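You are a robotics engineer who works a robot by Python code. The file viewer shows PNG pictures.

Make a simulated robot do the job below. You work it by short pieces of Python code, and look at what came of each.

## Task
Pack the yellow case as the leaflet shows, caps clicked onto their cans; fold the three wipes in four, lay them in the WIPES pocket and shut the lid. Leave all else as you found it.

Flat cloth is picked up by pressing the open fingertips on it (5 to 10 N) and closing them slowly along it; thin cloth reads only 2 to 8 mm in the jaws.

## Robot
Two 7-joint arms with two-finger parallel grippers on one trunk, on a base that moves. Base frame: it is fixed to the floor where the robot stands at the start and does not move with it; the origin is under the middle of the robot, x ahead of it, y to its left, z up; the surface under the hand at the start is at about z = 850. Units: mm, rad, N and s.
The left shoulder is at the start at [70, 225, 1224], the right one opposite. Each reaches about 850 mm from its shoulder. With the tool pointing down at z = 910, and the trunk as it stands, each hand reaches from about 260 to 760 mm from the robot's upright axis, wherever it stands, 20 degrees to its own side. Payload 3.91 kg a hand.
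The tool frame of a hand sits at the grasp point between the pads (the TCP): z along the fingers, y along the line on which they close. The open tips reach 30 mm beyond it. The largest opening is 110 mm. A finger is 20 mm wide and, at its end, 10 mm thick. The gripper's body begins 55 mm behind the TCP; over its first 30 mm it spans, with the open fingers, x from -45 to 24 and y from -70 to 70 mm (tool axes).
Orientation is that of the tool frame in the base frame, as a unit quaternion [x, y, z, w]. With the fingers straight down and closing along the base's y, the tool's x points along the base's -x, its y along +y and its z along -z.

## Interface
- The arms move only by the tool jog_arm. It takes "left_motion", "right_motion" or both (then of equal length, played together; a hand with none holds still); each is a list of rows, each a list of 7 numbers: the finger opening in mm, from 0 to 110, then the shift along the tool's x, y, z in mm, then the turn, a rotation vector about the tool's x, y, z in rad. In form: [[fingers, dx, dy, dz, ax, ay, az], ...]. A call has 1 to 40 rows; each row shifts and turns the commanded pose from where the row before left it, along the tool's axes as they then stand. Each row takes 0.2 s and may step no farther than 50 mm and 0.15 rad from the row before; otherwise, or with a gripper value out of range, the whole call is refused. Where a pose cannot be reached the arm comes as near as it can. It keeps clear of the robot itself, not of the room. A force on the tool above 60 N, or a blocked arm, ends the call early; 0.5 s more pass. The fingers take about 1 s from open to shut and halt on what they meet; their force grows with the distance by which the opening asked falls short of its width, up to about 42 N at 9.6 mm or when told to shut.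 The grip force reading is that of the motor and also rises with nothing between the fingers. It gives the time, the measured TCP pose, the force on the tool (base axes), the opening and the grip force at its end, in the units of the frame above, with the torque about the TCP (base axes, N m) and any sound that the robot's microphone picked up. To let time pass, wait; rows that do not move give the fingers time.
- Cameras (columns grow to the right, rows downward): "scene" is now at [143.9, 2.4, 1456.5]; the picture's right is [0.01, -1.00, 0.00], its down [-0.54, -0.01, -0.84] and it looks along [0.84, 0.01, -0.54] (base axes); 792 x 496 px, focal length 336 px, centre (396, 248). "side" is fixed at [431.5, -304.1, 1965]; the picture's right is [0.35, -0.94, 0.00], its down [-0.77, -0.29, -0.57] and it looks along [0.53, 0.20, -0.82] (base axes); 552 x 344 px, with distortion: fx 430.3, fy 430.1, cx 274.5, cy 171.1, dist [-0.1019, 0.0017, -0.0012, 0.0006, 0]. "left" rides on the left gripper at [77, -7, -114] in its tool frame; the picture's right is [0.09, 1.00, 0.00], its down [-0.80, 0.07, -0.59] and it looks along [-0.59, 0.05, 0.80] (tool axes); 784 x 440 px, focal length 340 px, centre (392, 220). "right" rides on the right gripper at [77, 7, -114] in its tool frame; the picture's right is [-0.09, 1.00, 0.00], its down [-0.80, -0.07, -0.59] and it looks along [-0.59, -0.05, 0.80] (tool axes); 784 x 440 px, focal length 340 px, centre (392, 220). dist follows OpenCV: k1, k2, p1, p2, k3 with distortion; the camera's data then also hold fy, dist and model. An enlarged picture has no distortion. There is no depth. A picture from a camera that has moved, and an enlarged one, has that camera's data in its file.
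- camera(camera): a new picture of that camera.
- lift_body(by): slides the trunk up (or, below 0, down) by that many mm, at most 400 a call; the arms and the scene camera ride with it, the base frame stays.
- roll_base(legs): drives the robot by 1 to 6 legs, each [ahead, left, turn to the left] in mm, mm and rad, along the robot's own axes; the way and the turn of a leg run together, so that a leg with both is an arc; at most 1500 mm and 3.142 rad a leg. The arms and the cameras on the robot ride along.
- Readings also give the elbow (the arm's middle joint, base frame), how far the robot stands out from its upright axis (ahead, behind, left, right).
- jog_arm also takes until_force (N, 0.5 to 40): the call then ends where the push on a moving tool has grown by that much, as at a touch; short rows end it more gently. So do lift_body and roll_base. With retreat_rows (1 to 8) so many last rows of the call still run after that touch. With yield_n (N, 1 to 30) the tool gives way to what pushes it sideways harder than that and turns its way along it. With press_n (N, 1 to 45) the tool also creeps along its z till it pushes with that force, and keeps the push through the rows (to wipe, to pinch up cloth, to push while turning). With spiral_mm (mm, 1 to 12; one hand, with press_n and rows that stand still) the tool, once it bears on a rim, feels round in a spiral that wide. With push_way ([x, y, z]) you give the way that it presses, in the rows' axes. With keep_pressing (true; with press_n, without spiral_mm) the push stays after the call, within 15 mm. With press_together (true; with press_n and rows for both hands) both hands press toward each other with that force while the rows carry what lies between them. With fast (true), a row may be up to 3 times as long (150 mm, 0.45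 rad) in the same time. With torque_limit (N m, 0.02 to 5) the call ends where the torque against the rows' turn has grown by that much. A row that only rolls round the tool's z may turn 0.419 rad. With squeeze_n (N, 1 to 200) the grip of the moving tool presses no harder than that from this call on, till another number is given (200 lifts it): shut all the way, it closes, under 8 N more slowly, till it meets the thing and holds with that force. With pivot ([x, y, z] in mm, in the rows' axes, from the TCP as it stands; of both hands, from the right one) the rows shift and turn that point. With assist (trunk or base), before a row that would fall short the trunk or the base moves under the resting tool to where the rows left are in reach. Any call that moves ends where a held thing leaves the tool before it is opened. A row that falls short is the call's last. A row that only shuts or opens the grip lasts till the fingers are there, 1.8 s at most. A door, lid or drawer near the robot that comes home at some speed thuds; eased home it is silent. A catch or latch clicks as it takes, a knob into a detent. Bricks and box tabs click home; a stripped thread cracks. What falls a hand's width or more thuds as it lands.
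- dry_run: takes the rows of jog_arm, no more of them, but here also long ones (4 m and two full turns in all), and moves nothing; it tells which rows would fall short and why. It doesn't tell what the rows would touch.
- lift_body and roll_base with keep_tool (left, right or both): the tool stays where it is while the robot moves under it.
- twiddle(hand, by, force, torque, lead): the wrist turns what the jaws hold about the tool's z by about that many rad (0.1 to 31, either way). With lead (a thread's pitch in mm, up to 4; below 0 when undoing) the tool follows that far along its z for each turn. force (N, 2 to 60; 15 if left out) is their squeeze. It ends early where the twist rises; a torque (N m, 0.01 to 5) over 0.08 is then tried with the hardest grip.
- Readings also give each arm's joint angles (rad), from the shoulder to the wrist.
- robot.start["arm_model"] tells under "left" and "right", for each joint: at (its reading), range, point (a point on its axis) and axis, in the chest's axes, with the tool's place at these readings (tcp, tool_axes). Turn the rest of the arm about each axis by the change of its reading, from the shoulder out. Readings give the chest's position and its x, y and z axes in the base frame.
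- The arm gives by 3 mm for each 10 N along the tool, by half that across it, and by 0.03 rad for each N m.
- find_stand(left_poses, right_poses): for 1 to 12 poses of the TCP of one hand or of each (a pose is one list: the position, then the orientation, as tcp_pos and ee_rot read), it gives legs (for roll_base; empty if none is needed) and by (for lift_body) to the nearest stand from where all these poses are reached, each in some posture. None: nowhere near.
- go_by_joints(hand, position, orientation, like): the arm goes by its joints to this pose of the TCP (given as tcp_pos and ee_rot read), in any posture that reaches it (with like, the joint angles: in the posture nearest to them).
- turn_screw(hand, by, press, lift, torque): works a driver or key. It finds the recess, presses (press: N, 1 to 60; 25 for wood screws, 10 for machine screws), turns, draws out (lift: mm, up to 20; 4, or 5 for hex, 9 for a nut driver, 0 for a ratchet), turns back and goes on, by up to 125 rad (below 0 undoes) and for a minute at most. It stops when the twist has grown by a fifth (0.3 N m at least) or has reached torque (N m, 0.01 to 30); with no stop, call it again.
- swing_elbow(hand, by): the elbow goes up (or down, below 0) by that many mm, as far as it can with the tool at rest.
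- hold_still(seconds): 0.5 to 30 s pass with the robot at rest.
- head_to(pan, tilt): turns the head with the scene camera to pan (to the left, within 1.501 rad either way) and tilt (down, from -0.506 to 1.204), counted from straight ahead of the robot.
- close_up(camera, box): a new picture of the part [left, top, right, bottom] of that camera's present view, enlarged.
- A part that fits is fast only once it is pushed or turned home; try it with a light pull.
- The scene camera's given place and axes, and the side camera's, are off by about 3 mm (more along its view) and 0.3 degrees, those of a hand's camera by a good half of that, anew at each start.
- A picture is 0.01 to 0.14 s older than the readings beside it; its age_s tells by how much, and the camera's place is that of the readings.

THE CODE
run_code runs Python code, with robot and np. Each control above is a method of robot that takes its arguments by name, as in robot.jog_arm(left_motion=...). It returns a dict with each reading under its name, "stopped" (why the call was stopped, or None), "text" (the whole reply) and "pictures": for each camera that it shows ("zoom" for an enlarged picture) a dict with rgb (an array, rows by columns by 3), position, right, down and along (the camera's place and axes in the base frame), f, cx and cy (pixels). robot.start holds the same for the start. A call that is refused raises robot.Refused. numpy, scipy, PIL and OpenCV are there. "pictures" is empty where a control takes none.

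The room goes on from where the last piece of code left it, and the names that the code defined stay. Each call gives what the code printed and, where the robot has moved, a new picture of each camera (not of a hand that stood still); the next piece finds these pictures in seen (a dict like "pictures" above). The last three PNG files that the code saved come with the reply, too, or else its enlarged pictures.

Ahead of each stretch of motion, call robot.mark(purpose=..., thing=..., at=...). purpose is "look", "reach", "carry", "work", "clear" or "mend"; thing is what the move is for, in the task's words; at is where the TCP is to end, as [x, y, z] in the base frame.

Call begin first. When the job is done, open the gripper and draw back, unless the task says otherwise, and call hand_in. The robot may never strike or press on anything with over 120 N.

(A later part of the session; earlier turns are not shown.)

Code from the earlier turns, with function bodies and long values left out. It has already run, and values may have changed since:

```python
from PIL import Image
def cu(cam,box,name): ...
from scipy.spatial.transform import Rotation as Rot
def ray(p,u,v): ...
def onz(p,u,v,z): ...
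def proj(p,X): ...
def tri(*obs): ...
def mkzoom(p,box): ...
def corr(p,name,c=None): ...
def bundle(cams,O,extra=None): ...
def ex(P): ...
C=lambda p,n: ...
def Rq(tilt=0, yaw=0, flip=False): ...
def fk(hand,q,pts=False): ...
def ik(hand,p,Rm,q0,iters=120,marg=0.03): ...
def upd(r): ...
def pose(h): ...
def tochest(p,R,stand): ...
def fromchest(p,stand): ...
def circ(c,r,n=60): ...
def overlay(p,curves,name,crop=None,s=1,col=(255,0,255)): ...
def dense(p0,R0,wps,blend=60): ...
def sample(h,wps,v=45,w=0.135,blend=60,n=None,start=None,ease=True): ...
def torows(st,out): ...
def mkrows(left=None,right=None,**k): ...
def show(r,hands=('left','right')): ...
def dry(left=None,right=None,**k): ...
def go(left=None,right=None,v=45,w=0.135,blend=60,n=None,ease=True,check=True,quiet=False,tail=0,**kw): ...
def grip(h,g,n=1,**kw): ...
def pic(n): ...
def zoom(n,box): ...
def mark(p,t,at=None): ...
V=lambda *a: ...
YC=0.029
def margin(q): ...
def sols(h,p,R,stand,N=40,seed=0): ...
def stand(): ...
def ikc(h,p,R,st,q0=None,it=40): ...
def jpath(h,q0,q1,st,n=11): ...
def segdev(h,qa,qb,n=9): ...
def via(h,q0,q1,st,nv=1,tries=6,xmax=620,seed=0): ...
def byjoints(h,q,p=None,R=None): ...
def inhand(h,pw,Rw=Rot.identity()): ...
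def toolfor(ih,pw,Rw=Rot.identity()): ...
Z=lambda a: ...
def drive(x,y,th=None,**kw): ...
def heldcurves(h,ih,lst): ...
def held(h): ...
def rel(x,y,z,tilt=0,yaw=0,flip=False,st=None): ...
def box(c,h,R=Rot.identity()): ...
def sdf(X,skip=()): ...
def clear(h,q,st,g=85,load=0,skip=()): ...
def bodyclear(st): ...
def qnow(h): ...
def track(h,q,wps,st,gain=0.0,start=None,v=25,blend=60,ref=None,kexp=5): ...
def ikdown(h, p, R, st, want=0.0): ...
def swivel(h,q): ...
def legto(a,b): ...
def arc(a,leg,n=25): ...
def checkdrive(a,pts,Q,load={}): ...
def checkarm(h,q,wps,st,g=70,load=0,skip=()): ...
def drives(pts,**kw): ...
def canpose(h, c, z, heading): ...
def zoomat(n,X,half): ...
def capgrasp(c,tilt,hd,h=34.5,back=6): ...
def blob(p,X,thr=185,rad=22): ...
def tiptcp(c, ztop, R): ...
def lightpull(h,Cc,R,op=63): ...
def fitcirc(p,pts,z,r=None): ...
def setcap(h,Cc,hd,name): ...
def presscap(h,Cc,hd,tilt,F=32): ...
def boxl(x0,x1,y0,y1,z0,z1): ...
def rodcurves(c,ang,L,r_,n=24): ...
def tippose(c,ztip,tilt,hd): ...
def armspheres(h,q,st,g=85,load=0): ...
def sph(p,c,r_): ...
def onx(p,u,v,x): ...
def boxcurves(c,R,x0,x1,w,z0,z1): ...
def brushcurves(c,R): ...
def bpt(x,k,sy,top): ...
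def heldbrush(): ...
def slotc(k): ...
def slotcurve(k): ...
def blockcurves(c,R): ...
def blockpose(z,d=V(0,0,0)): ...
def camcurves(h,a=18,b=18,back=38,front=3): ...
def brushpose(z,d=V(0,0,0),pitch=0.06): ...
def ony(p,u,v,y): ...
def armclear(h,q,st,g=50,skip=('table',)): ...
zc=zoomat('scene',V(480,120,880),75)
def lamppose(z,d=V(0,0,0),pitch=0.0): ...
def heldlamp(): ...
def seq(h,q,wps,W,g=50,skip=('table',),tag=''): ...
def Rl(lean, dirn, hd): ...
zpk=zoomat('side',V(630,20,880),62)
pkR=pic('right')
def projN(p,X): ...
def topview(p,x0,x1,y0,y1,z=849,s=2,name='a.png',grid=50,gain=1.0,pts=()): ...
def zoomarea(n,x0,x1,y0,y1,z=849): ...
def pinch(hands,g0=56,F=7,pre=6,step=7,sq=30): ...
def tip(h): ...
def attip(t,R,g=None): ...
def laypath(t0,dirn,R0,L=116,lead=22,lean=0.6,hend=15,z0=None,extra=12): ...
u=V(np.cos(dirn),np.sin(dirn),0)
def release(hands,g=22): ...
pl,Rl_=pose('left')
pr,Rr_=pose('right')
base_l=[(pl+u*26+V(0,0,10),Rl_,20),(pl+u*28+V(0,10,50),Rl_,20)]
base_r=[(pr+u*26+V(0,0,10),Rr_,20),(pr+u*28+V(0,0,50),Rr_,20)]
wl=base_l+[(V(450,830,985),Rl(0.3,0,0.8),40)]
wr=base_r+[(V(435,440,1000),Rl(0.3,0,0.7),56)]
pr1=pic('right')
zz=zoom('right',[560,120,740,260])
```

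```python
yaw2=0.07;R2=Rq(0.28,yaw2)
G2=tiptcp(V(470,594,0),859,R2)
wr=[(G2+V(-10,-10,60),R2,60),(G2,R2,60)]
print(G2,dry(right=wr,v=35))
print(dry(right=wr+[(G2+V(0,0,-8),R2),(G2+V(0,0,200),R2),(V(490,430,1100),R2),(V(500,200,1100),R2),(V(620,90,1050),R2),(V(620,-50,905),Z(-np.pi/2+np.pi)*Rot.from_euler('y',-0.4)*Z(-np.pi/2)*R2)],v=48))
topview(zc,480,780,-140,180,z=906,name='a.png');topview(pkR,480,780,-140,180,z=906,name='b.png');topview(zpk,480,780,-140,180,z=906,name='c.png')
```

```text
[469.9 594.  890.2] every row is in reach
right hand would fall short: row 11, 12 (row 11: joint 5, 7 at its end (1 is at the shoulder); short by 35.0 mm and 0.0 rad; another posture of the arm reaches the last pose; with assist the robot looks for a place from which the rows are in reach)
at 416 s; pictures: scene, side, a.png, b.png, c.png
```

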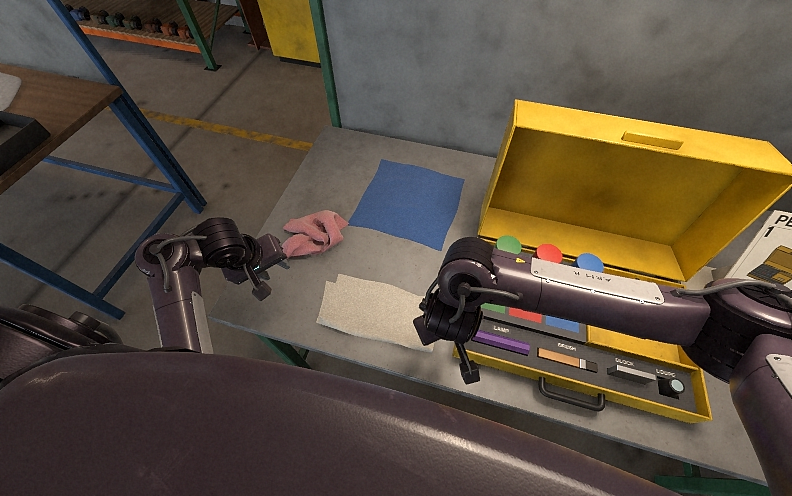

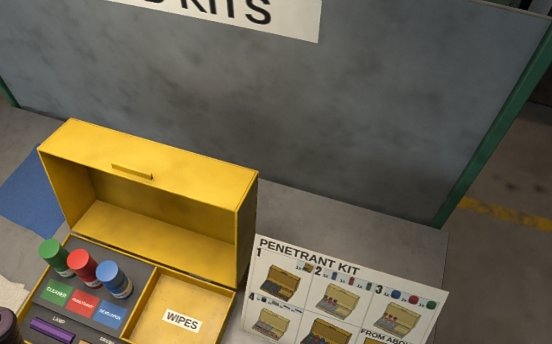

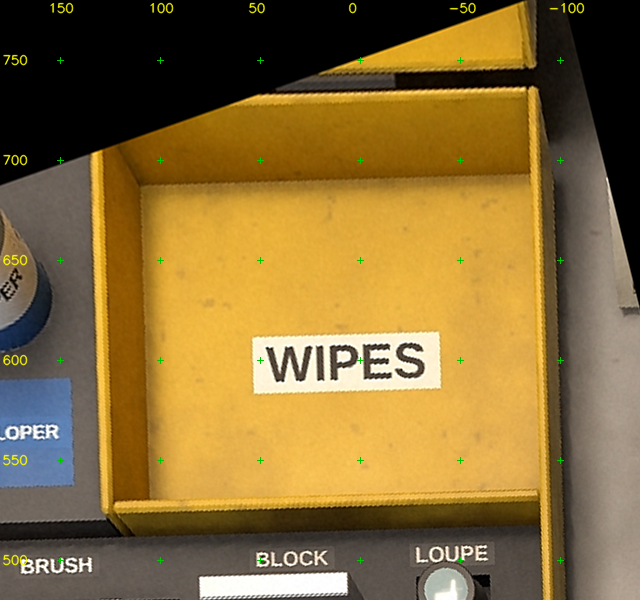

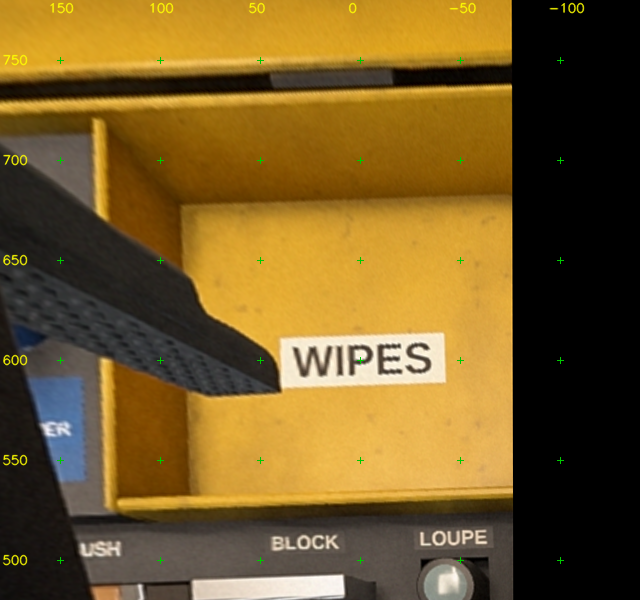

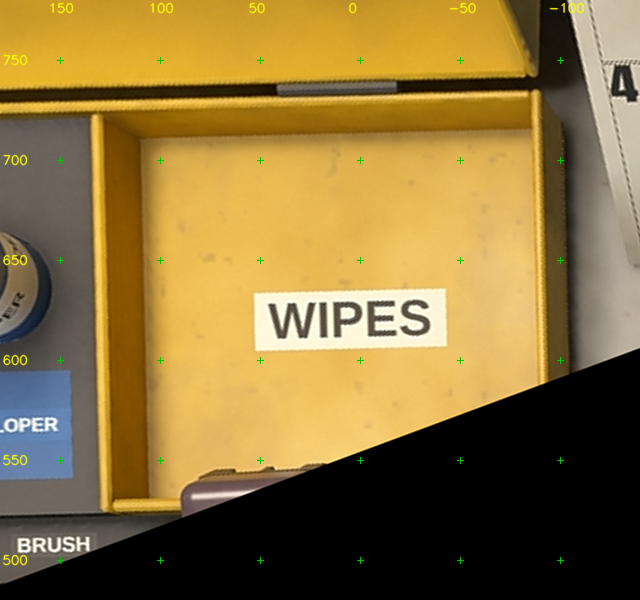

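```python
def roll(R,dirn,a): return Z(dirn)*Rot.from_euler('y',-a)*Z(-dirn)*R
for name,R2,mids in [('flip',Rl(0.28,yaw2,np.pi+yaw2),[(V(450,520,980),Rl(0.3,0,1.9),60)]),('flip.15',Rl(0.15,yaw2,np.pi+yaw2),[(V(450,520,980),Rl(0.3,0,1.9),60)]),('t.45',Rq(0.45,yaw2),[]),('t.28',Rq(0.28,yaw2),[])]:
    G2=tiptcp(V(470,594,0),859,R2)
    wr=mids+[(G2+V(-5,-5,55),R2,60),(G2,R2,60)]
    full=wr+[(G2+V(0,0,-8),R2),(G2+V(0,0,150),R2),(V(490,430,1090),R2),(V(500,200,1090),R2),(V(620,90,1050),R2),(V(620,-50,905),roll(R2,np.pi/2,0.4))]
    print(name,dry(right=full,v=48))
    seq('right',qnow('right'),full,stand(),skip=('table','case'))
```

```text
flip right hand would fall short: row 20 (row 20: the arm would meet the robot's body; short by 5.0 mm and 0.0 rad; another posture of the arm reaches the last pose; with assist the robot looks for a place from which the rows are in reach)
    right worst 0.2 (11, 'cans', 20) m 0.05 sw 2.84 [0.97, 0.68, -1.96, 0.27, -0.41, 0.92, -1.4]
flip.15 right hand would fall short: row 20 (row 20: the arm would meet the robot's body; short by 19.0 mm and 0.035 rad; the last pose is in reach with the trunk moved by -150.0 mm; with assist the robot looks for a place from which the rows are in reach)
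    right worst 10.2 (13, 'cans', 20) m 0.05 sw 2.7 [0.96, 0.61, -2.33, 0.16, -0.0, 1.1, -0.91]
t.45 right hand would fall short: row 17, 20, 21, 22, 23, 24, 25, 26 (row 17: the arm would meet the robot's body; short by 24.0 mm and 0.0 rad; another posture of the arm reaches the last pose; with assist the robot looks for a place from which the rows are in reach)
    right worst 15.0 (11, 'cans', 23) m 0.05 sw 2.26 [0.89, 0.88, -1.69, 0.58, -0.34, 0.69, 1.67]
t.28 every row is in reach
    right worst 11.1 (12, 'cans', 23) m 0.05 sw -2.97 [0.95, 0.64, -1.93, 0.18, -0.46, 0.96, 1.69]
at 416 s; pictures: scene, side
```

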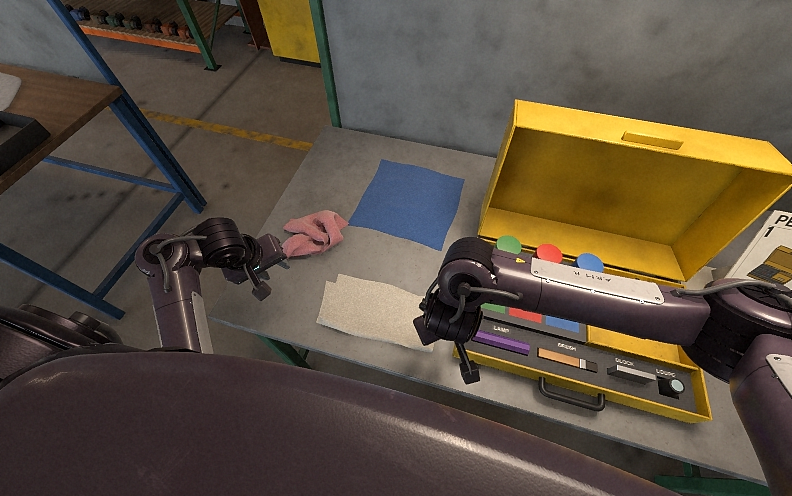

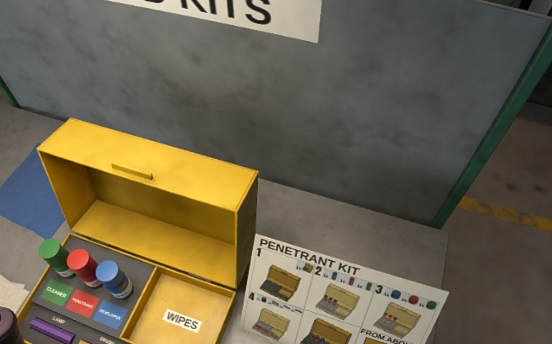

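```python
R2=Rq(0.28,yaw2);G2=tiptcp(V(468,594,0),859,R2)
wr=[(G2+V(-5,-5,55),R2,60),(G2,R2,60)]
mark('reach','white wipe',G2+V(0,0,-6))
r=go(right=wr,v=35)
before=pic('right')
r=pinch(['right'],g0=60,F=8,pre=5,step=8.6)
zz=zoomarea('scene',330,700,400,790);topview(zz,330,700,400,790)
Image.fromarray(before['rgb']).save('b.png')
```

```text
t=418.6 stop=None
 right p=[469.1 594.3 890.4] z=[0.275, 0.019, -0.961] y=[-0.067, 0.998, 0.001] F=[0.3, -0.3, 1.3] T=[-0.01, 0.18, 0.05] g=59.5/0.0 el=[359.0, 308.0, 1249.0] q=[0.88, -0.23, -1.73, 0.92, -0.94, -0.77, 2.48]
 base=[69.5, 441.2, 0.008] chest=[73.6, 446.7, 1435.3] out=[440.0, 260.0, 490.0, 290.0]
 right joints allow a turn about the tool's z of: [1.396, -0.698]
 stops so far: 1
  err right [1.2 0.3 0.2] [0.001, 0.001, -0.003]
t=428.7 stop=None
 right p=[472.8 595.1 882.5] z=[0.279, 0.023, -0.96] y=[-0.067, 0.998, 0.005] F=[1.1, -2.0, 6.8] T=[-0.11, 0.07, 0.16] g=9.2/23.9 el=[356.0, 311.0, 1247.0] q=[0.87, -0.24, -1.73, 0.88, -0.9, -0.75, 2.43]
 base=[69.5, 441.1, 0.008] chest=[72.8, 446.2, 1435.4] out=[440.0, 260.0, 490.0, 290.0]
 right joints allow a turn about the tool's z of: [1.396, -0.175]
 stops so far: 1
at 429 s; pictures: scene, right, side, a.png, b.png
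```

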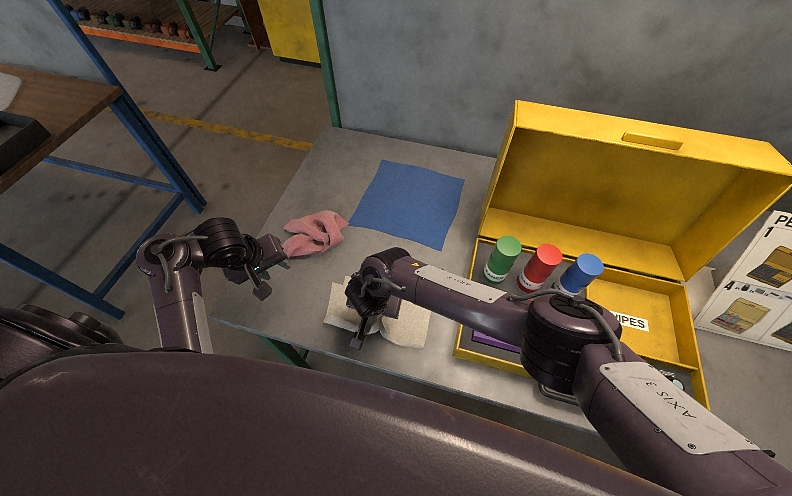

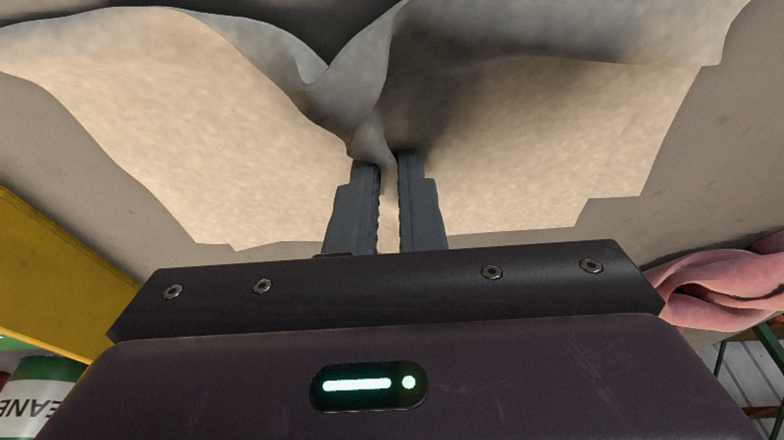

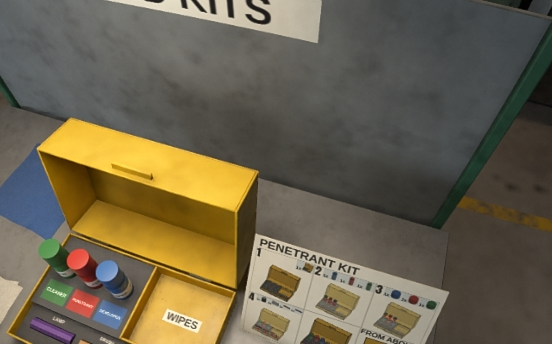

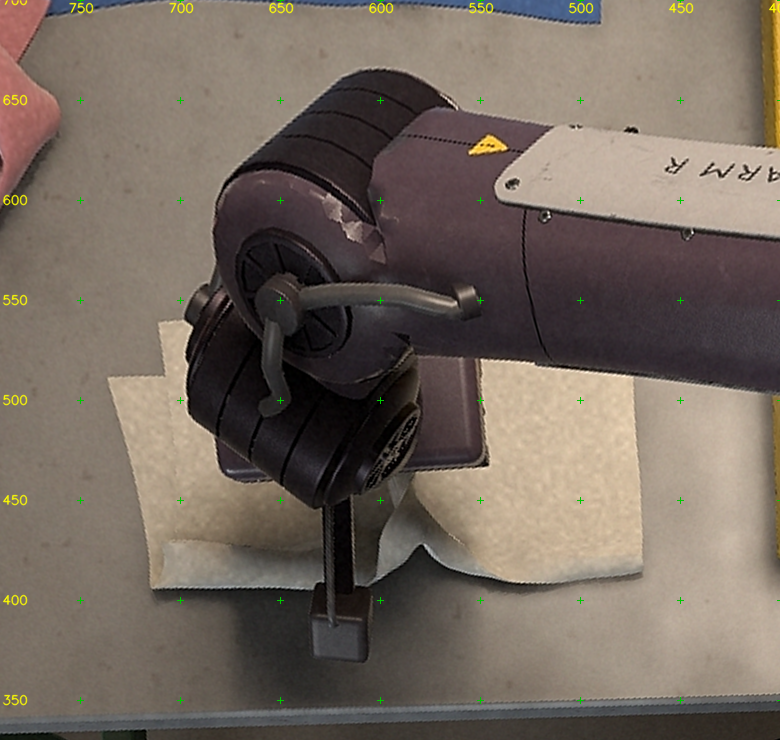

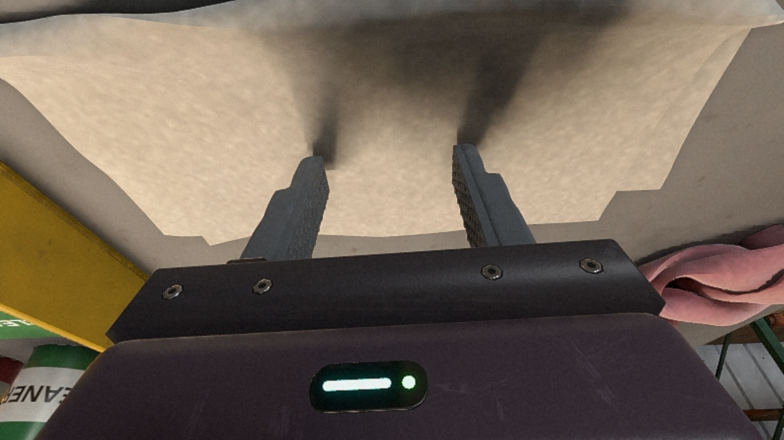

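```python
p,R=pose('right')
wr=[(p+V(0,0,80),R2,0),(p+V(5,-25,165),R2,0)]
mark('work','white wipe',wr[-1][0])
r=go(right=wr,v=22)
zz=zoomat('scene',V(480,570,940),70);Image.fromarray(zz['rgb']).save('a.png')
zz=zoomat('side',V(480,570,940),50);Image.fromarray(zz['rgb']).save('b.png')
Image.fromarray(pic('left')['rgb']).save('c.png')
```

```text
t=431.2 stop=None
 right p=[ 477.9  570.  1044.3] z=[0.275, 0.017, -0.961] y=[-0.068, 0.998, -0.002] F=[0.6, 1.5, -1.1] T=[-0.32, 0.22, -0.13] g=3.0/24.5 el=[412.0, 276.0, 1319.0] q=[1.17, -0.12, -1.59, 1.36, -1.46, -0.68, 2.95]
 base=[69.5, 441.2, 0.008] chest=[73.9, 446.4, 1436.2] out=[440.0, 260.0, 490.0, 280.0]
 right joints allow a turn about the tool's z of: [0.0, -4.014]
 stops so far: 1
  err right [ 0.1 -0.1 -3.2] [-0.002, 0.001, -0.002]
at 433 s; pictures: scene, right, side, a.png, b.png, c.png
```

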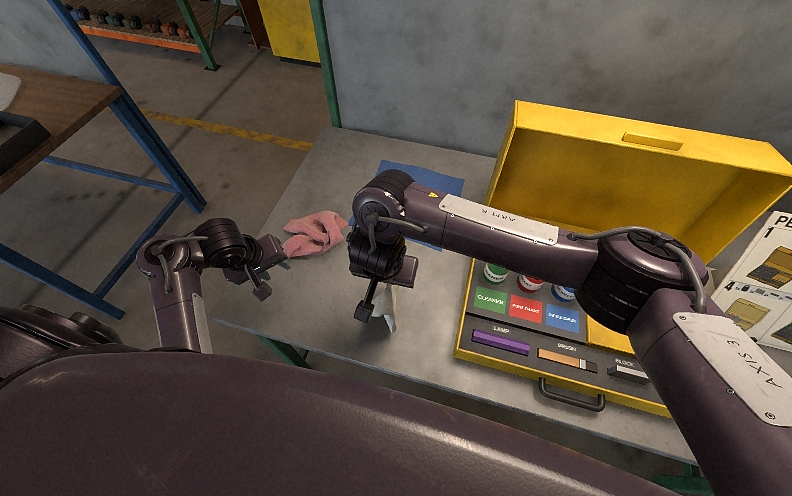

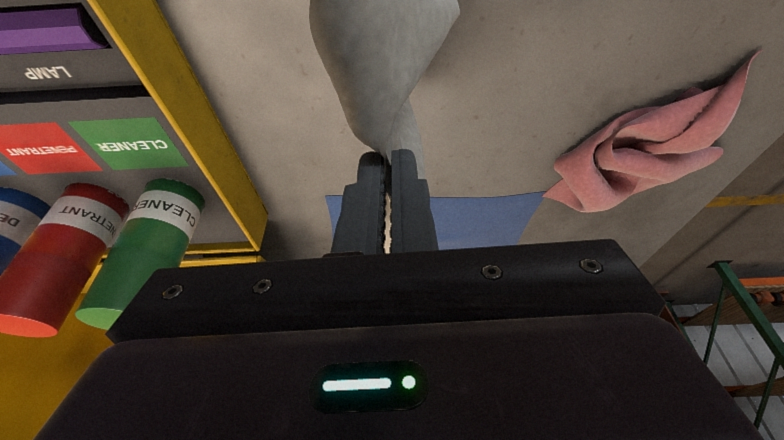

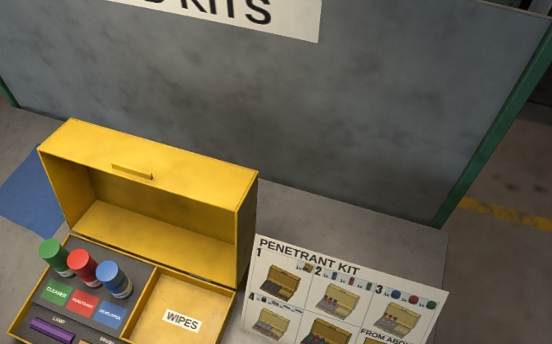

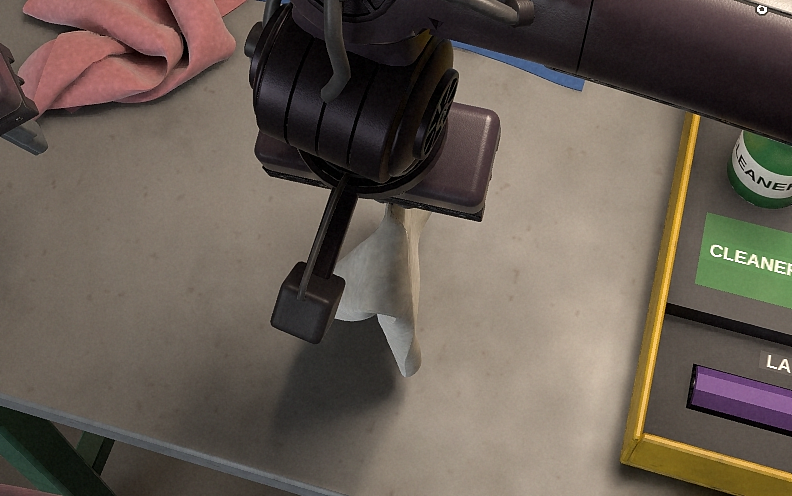

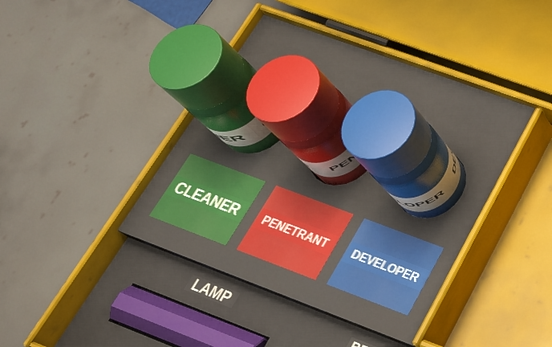

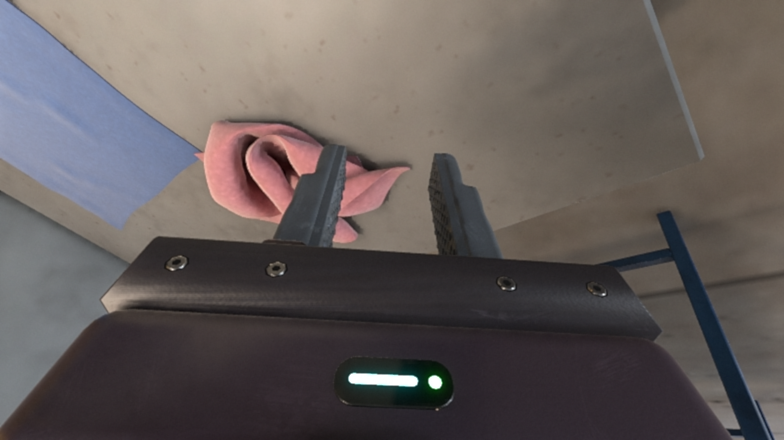

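```python
zh=zoomat('scene',V(470,570,930),36);Image.fromarray(np.clip(zh['rgb']*1.5,0,255).astype(np.uint8)).save('a.png')
zz=zoomat('scene',V(480,570,940),70)
for uv in[(407,377),(378,315),(337,320),(336,265),(430,212),(400,210)]:
    print(uv,[np.round(onz(zz,*uv,z)) for z in(850,900,950,1000)])
print(tip('right'))
ps=pic('side');print(proj(ps,tip('right')),proj(ps,V(480,570,860)))
Image.fromarray(zoom('right',[250,0,530,170])['rgb']).save('b.png')
```

```text
(407, 377) [array([433., 549., 850.]), array([417., 544., 900.]), array([401., 539., 950.]), array([ 385.,  533., 1000.])]
(378, 315) [array([468., 582., 850.]), array([450., 574., 900.]), array([432., 567., 950.]), array([ 414.,  560., 1000.])]
(337, 320) [array([456., 607., 850.]), array([439., 598., 900.]), array([422., 589., 950.]), array([ 404.,  580., 1000.])]
(336, 265) [array([494., 622., 850.]), array([475., 612., 900.]), array([455., 602., 950.]), array([ 435.,  592., 1000.])]
(430, 212) [array([554., 571., 850.]), array([530., 564., 900.]), array([507., 558., 950.]), array([ 483.,  551., 1000.])]
(400, 210) [array([549., 592., 850.]), array([526., 584., 900.]), array([503., 576., 950.]), array([ 479.,  568., 1000.])]
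[ 486.1  570.5 1015.5]
[-50.8 270.4] [-18.2 294.1]
at 433 s; pictures: a.png, b.png
```

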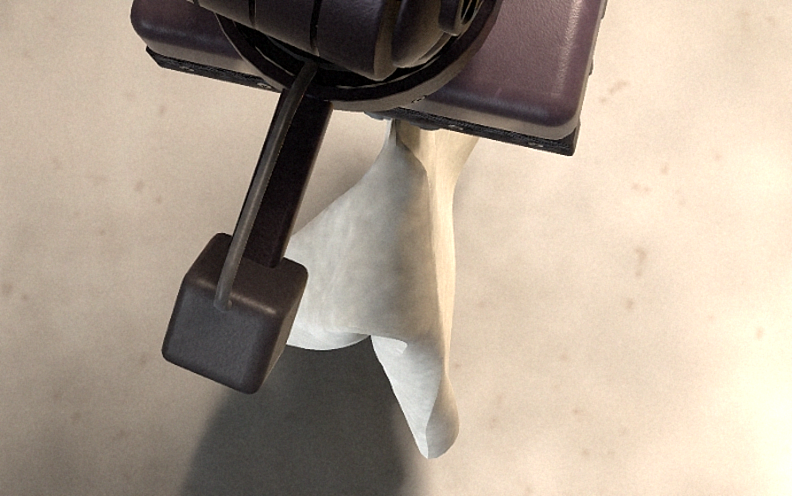

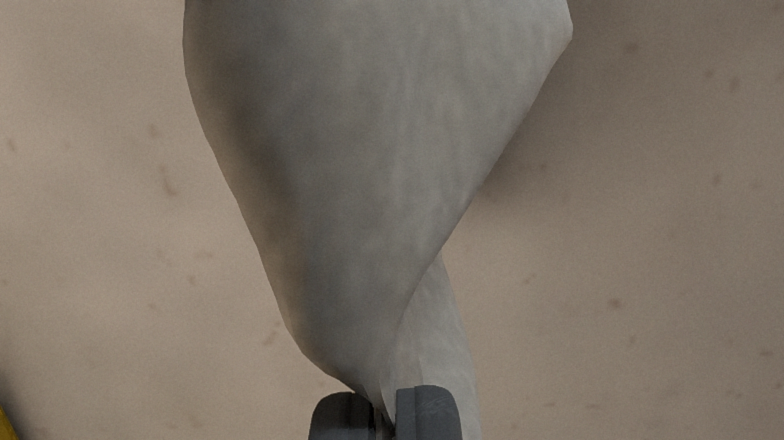

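```python
p,R=pose('right');t=tip('right')
for hd,tl in [(0.07,0.28),(0.3,0.3),(0.45,0.35)]:
    Ru=Rl(tl,0.07,hd)
    up=[attip(V(560,575,1085),Ru,0),attip(V(660,585,1110),Ru,0)]
    lay=[attip(V(630,585,1075),Ru),attip(V(540,585,1010),Ru),attip(V(455,585,925),Ru),attip(V(400,585,872),Ru)]
    print(hd,dry(right=up,v=30),'|',dry(right=up+lay,v=40))
```

```text
0.07 every row is in reach | every row is in reach
0.3 every row is in reach | every row is in reach
0.45 every row is in reach | every row is in reach
at 433 s; pictures: scene, side
```

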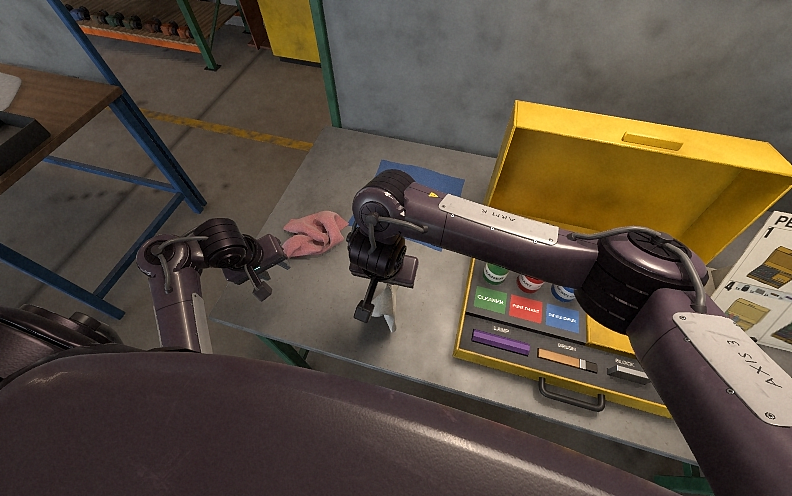

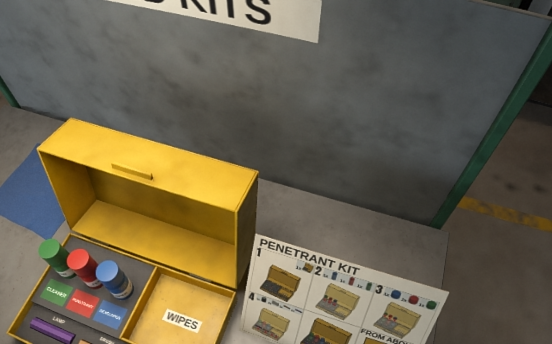

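```python
Ru=Rl(0.3,0.07,0.15)
up=[attip(V(550,572,1085),Ru,0),attip(V(650,575,1112),Ru,0)]
seq('right',qnow('right'),up,stand())
mark('mend','white wipe',up[-1][0])
r=go(right=up,v=25)
zh=zoomat('scene',V(640,575,990),60);Image.fromarray(np.clip(zh['rgb']*1.3,0,255).astype(np.uint8)).save('a.png')
zs=zoomat('side',V(640,575,990),60);Image.fromarray(zs['rgb']).save('b.png')
Image.fromarray(pic('left')['rgb']).save('c.png')
```

```text
right worst 0.3 (159, 'lid', 12) m 0.05 sw 1.93 [1.5, -0.26, -1.63, 0.81, -1.33, -0.27, 2.47]
t=435.4 stop=None
 right p=[ 641.3  574.3 1140.1] z=[0.294, 0.022, -0.956] y=[-0.148, 0.989, -0.022] F=[-0.1, 0.7, -0.3] T=[-0.2, 0.07, 0.07] g=3.0/24.6 el=[425.0, 315.0, 1426.0] q=[1.55, -0.25, -1.7, 0.85, -1.31, -0.2, 2.52]
 base=[69.5, 441.2, 0.008] chest=[74.6, 446.8, 1434.8] out=[600.0, 260.0, 490.0, 290.0]
 right joints allow a turn about the tool's z of: [0.873, -2.269]
 stops so far: 1
  err right [ 0.1 -0.1 -0.6] [0.001, 0.001, 0.002]
at 436 s; pictures: scene, right, side, a.png, b.png, c.png
```

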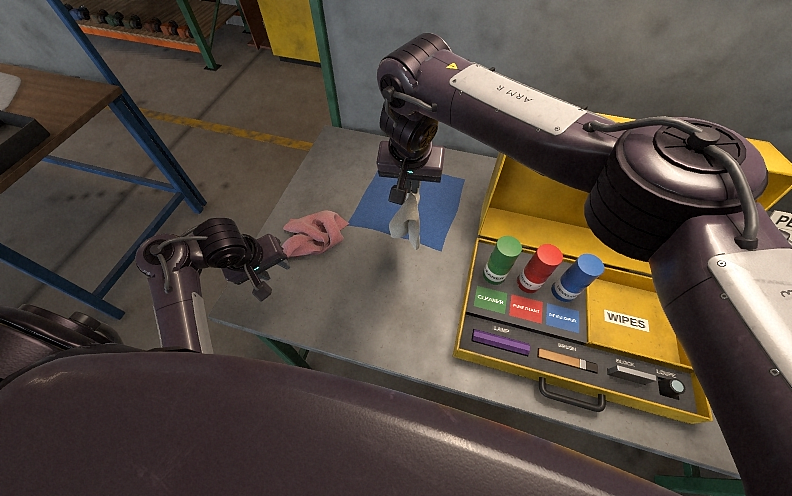

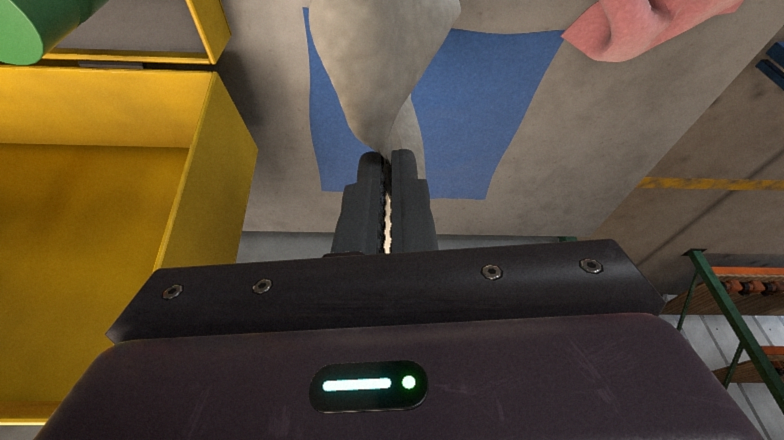

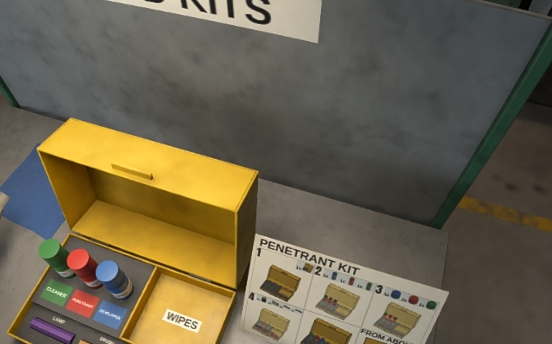

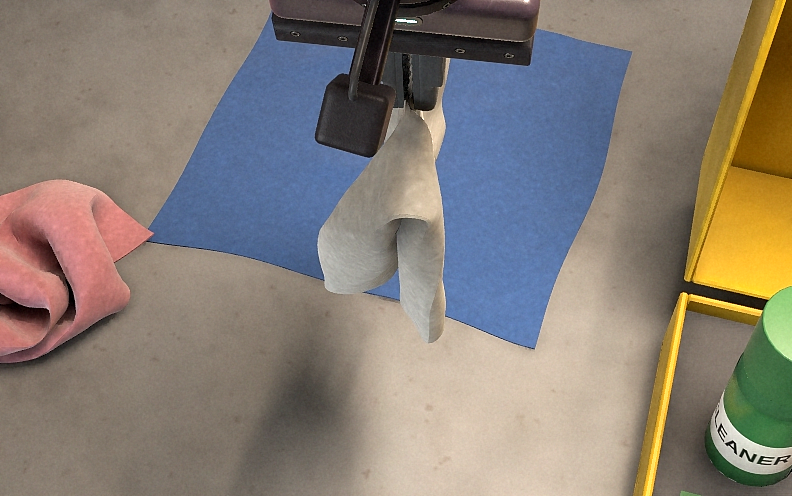

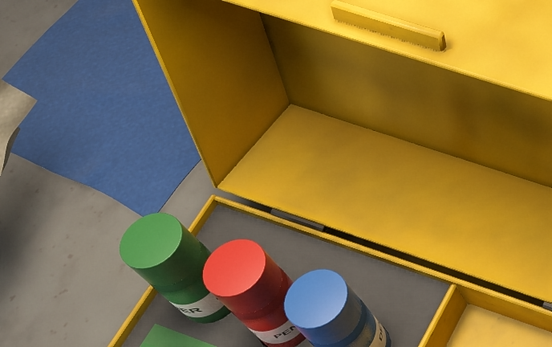

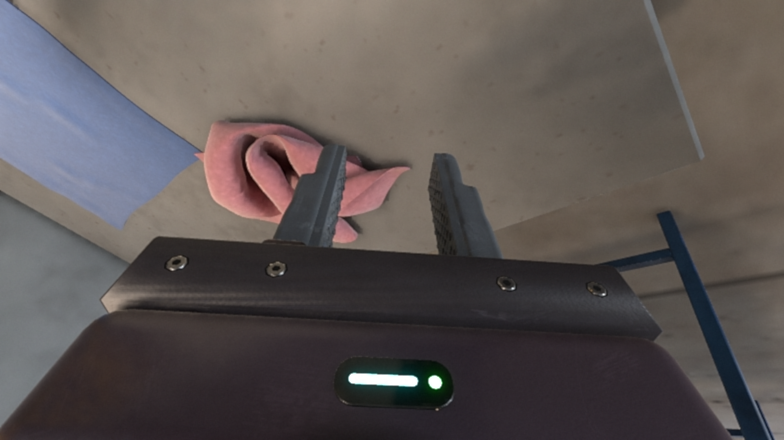

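```python
p2,R2n=pose('right');p1=V(477.9,570.0,1044.3)
def moved(pc,pa,Ra,pb,Rb):
    D=Rb*Ra.inv();q=dict(pc);q['position']=pb+D.apply(np.array(pc['position'])-pa)
    for k in('right','down','along'):q[k]=D.apply(pc[k])
    return q
c1=moved(zz,p1,R2,p2,R2n)
t=tip('right');print(t)
for nm,a,b in[('right leg tip',(407,377),(430,343)),('crotch',(378,315),(398,221)),('left leg low',(337,320),(330,292))]:
    X,e=tri((c1,*a),(zh,*b));print(nm,X-t,e)
zh2=zoomat('scene',V(640,575,1030),32);Image.fromarray(np.clip(zh2['rgb']*1.4,0,255).astype(np.uint8)).save('a.png')
zs2=zoom('side',[0,170,100,260]);Image.fromarray(zs2['rgb']).save('b.png')
for z in (950,1000,1050,1100): print(z,onz(zs,35,100,z)-t,onz(zs,3,175,z)-t)
```

```text
[ 650.1  575.  1111.4]
right leg tip [ -59.7  -32.7 -130.8] [0.2, 0.2]
crotch [-72.5 -15.7 -11.6] [2.0, 2.0]
left leg low [ -39.3   28.7 -138.4] [2.8, 2.8]
950 [  87.    42.6 -161.4] [   6.1   12.7 -161.4]
1000 [  72.    -2.9 -111.4] [  -4.9  -31.2 -111.4]
1050 [ 56.9 -48.3 -61.4] [-15.9 -75.2 -61.4]
1100 [ 41.9 -93.7 -11.4] [ -27.  -119.2  -11.4]
at 436 s; pictures: a.png, b.png
```

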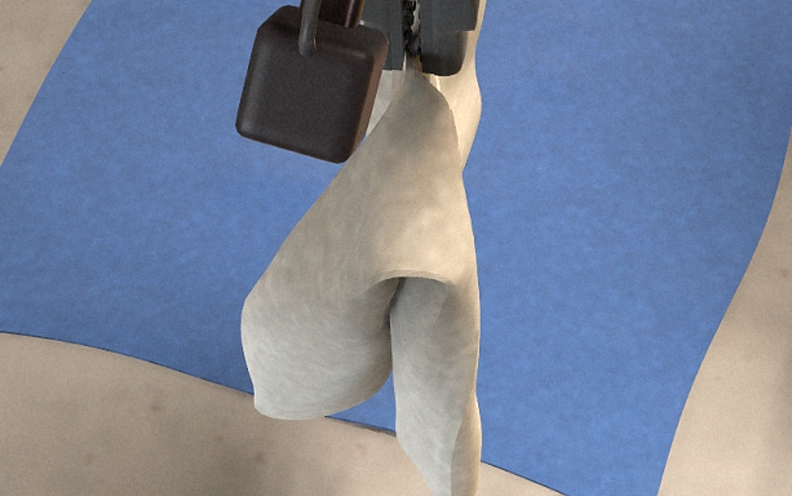

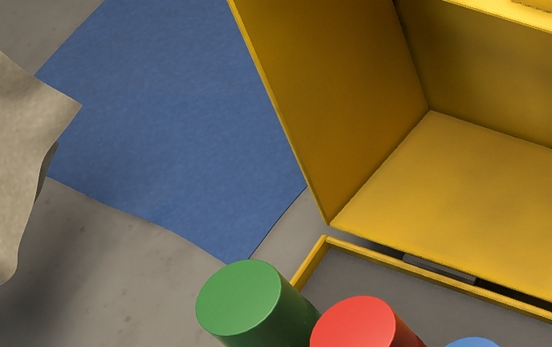

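```python
def uvof(pc,X): return proj(pc,V(*X))
Xf,e=tri((zc,*uvof(zc,(688,110,906))),(zpk,*uvof(zpk,(711,109,906))),(pkR,*uvof(pkR,(678,89,906))));print('floor corner',Xf,e)
Rb=Rq(0.28,YC)
def pocketlay(Rb,zf,x=630,y0=108,y1=-44,L=132,lean=0.38):
    dy=y0-y1;out=[]
    for h,f,a in((L+16,0,0.8),(L-2,0.13,1),(0.82*L,0.42,1),(0.55*L,0.72,1),(0.28*L,0.92,1),(17,1,0.9)):
        y=y0-f*dy;out.append(attip(V(x-YC*(y-19),y,zf+h),roll(Rb,np.pi/2+YC,a*lean),0))
    return out
carry=[attip(V(630,440,1195),Rb,0),attip(V(628,150,1195),Rb,0),attip(V(628,92,1130),roll(Rb,np.pi/2,0.15),0)]
lay=pocketlay(Rb,856)
print(dry(right=carry+lay,v=45));seq('right',qnow('right'),carry+lay,stand(),g=10,skip=('table','case'))
carry2=[attip(V(520,470,1100),Rb,0),attip(V(510,130,1090),Rb,0),attip(V(610,92,1050),roll(Rb,np.pi/2,0.15),0)]
print(dry(right=carry2+lay,v=45));seq('right',qnow('right'),carry2+lay,stand(),g=10,skip=('table','case'))
```

```text
floor corner [724.3 129.6 855.7] [0.9, 0.9, 0.1]
every row is in reach
    right worst 0.2 (37, 'cans', 23) m 0.05 sw 2.78 [0.99, 0.68, -2.0, 0.3, -0.4, 0.85, 1.81]
right hand would fall short: row 5 (row 5: joint 5, 7 at its end (1 is at the shoulder); short by 22.0 mm and 0.017 rad; another posture of the arm reaches the last pose; with assist the robot looks for a place from which the rows are in reach)
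    right worst 13.7 (37, 'cans', 23) m 0.05 sw 3.02 [0.97, 0.65, -1.96, 0.24, -0.46, 0.87, 1.75]
at 436 s; pictures: scene, side
```

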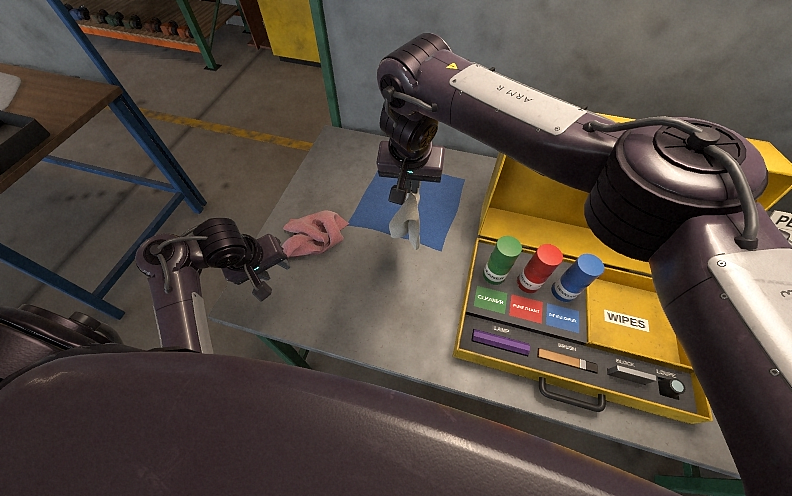

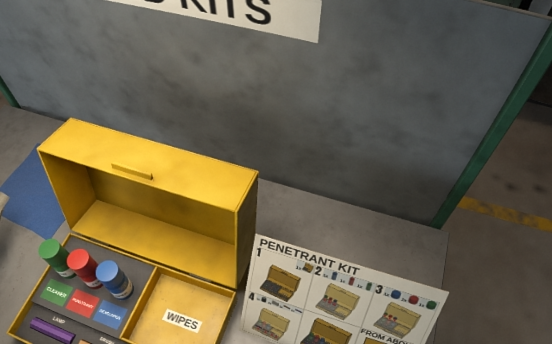

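```python
st=stand()
q1=seq('right',qnow('right'),[attip(V(630,500,1195),Rb,0)],st)
for dy in (-150,-220,-300,-380):
    W2=(st[0],st[1]+dy,st[2],st[3])
    seq('right',q1,[attip(V(628,min(150,500+dy),1195),Rb,0)]+carry[2:]+lay,W2,g=10,skip=('table','case'),tag=str(dy))
print(dry(right=[attip(V(630,500,1195),Rb,0)]))
```

```text
right worst 0.0 (154, 'lid', 12) m 0.05 sw 2.01 [1.77, 0.02, -1.7, 1.28, -1.42, -0.04, 2.8]
   -150 right worst 0.0 (37, 'cans', 23) m 0.05 sw 2.17 [1.11, 0.84, -1.92, 1.02, -0.45, 0.32, 1.93]
   -220 right worst 0.0 (37, 'cans', 23) m 0.05 sw 2.08 [1.13, 0.79, -1.93, 1.14, -0.45, 0.18, 2.03]
   -300 right worst 0.0 (37, 'cans', 23) m 0.05 sw 2.0 [1.14, 0.68, -1.95, 1.21, -0.45, 0.05, 2.15]
   -380 right worst 0.0 (37, 'cans', 23) m 0.11 sw 1.95 [1.16, 0.52, -1.98, 1.2, -0.45, -0.04, 2.28]
every row is in reach
at 436 s; pictures: scene, side
```

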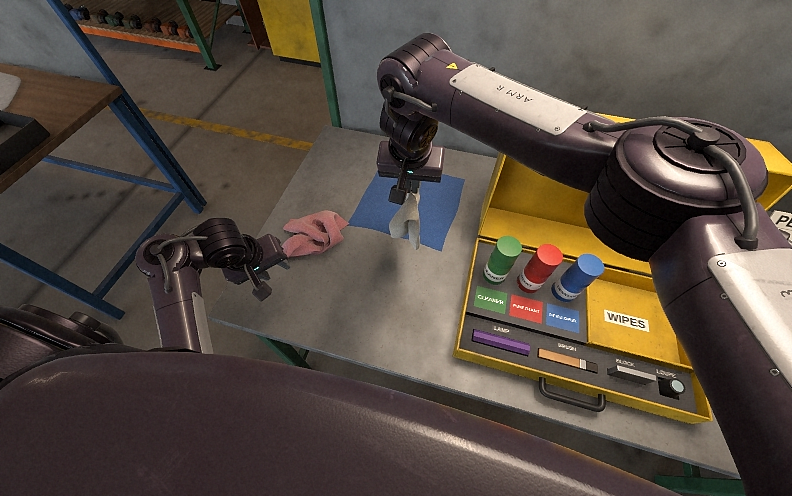

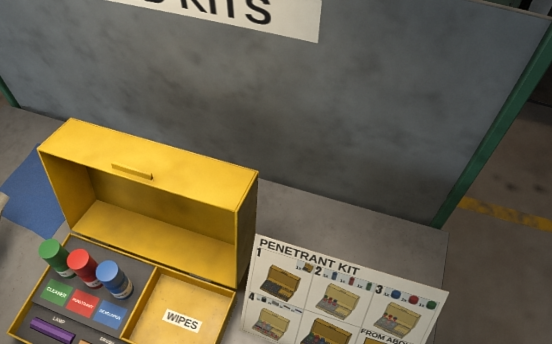

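```python
mark('carry','white wipe',lay[-1][0])
r=drives([(75,305,0)])
t=tip('right');print(t)
carry=[attip(V(634,t[1]-25,1190),Rb,0),attip(V(628,150,1195),Rb,0),attip(V(628,92,1130),roll(Rb,np.pi/2,0.15),0)]
seq('right',qnow('right'),carry+lay,stand(),g=10,skip=('table','case'))
print(dry(right=carry+lay,v=45))
r=go(right=carry+lay[:1],v=34,blend=50)
zh=zoomat('scene',V(630,60,930),60);Image.fromarray(zh['rgb']).save('a.png')
zs=zoomat('side',V(630,60,930),60);Image.fromarray(zs['rgb']).save('b.png')
```

```text
t=437.9 stop=None
 left p=[457.5 689.2 984.1] z=[0.296, -0.005, -0.955] y=[-0.68, 0.701, -0.214] F=[-0.4, -0.2, 0.8] T=[0.21, 0.05, 0.09] g=39.6/0.0 el=[129.0, 550.0, 1135.0] q=[-0.1, 0.02, 0.74, 1.83, -1.46, -1.28, 1.55]
 right p=[ 647.6  430.6 1140.7] z=[0.294, 0.023, -0.956] y=[-0.142, 0.99, -0.019] F=[2.0, -0.4, -3.3] T=[-0.08, 0.01, 0.13] g=3.0/24.9 el=[430.0, 175.0, 1426.0] q=[1.55, -0.25, -1.7, 0.85, -1.31, -0.2, 2.52]
 base=[75.9, 306.2, -0.005] chest=[79.9, 306.7, 1434.9] out=[600.0, 260.0, 490.0, 290.0]
 stops so far: 1
[ 656.4  431.3 1112. ]
    right worst 0.2 (37, 'cans', 23) m 0.05 sw 2.17 [1.11, 0.85, -1.92, 1.0, -0.45, 0.34, 1.91]
every row is in reach
t=443.8 stop=None
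 right p=[ 619.   100.2 1032. ] z=[0.271, 0.288, -0.919] y=[-0.025, 0.956, 0.292] F=[1.3, -0.7, 0.3] T=[0.02, 0.37, 0.07] g=3.0/24.3 el=[349.0, -138.0, 1410.0] q=[1.49, 0.88, -1.99, 1.61, -0.68, -0.03, 2.29]
 base=[75.8, 306.4, -0.005] chest=[79.4, 306.3, 1434.8] out=[570.0, 260.0, 490.0, 520.0]
 right joints allow a turn about the tool's z of: [0.873, -5.585]
 stops so far: 1
  err right [-0.4  1.1  0.5] [-0.007, -0.002, -0.004]
at 444 s; pictures: scene, right, left, side, a.png, b.png
```

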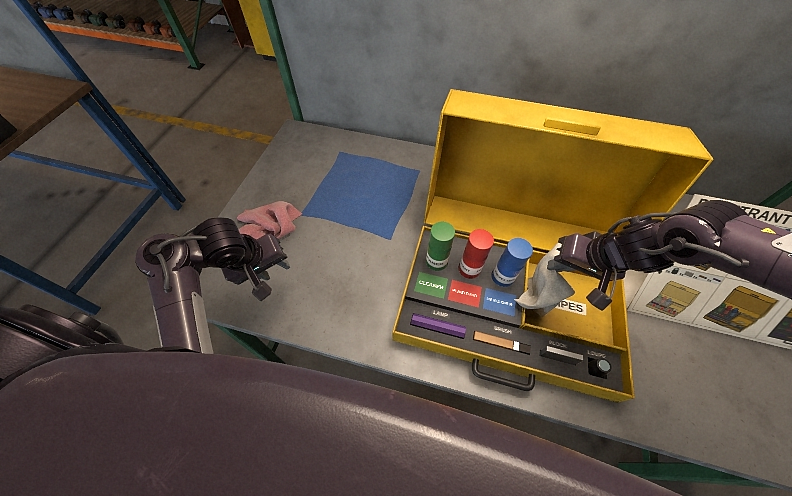

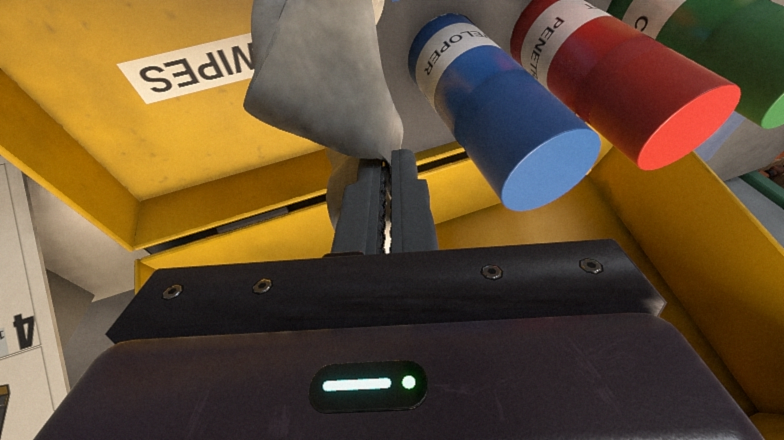

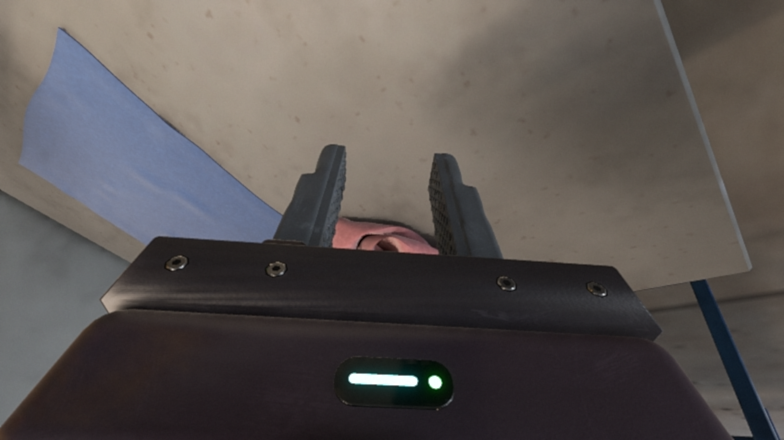

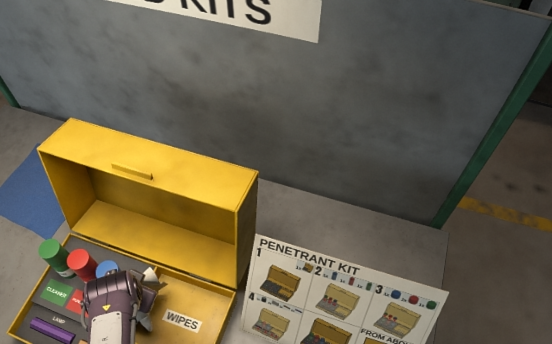

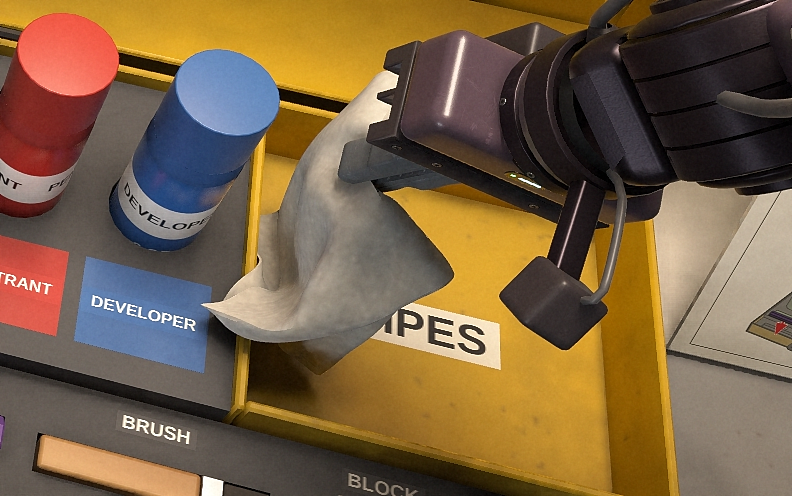

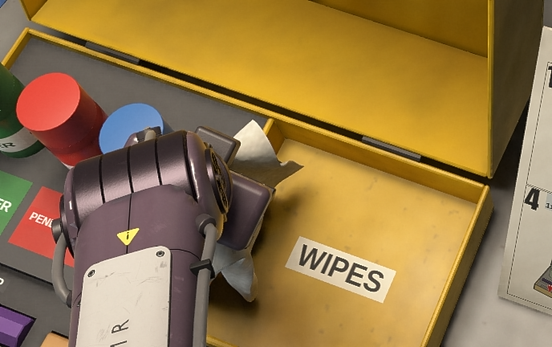

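```python
lay=pocketlay(Rb,856,y1=-40)
mark('carry','white wipe',lay[-1][0])
r=go(right=lay[1:],v=17,blend=30)
zh=zoomat('scene',V(630,20,880),50);Image.fromarray(zh['rgb']).save('a.png')
zs=zoomat('side',V(630,20,880),50);Image.fromarray(zs['rgb']).save('b.png')
```

```text
t=447.1 stop=None
 right p=[624.5 -48.6 899.5] z=[0.267, 0.339, -0.902] y=[-0.03, 0.939, 0.344] F=[1.1, 0.7, 0.2] T=[-0.22, 0.22, 0.28] g=3.0/25.1 el=[338.0, -129.0, 1343.0] q=[1.16, 0.83, -2.04, 1.02, -0.37, 0.36, 2.0]
 base=[75.8, 306.4, -0.005] chest=[79.3, 305.9, 1436.4] out=[580.0, 260.0, 490.0, 510.0]
 right joints allow a turn about the tool's z of: [5.76, -5.236]
 stops so far: 1
  err right [ 0.8  1.3 -0.7] [0.009, -0.0, 0.002]
at 447 s; pictures: scene, right, side, a.png, b.png
```

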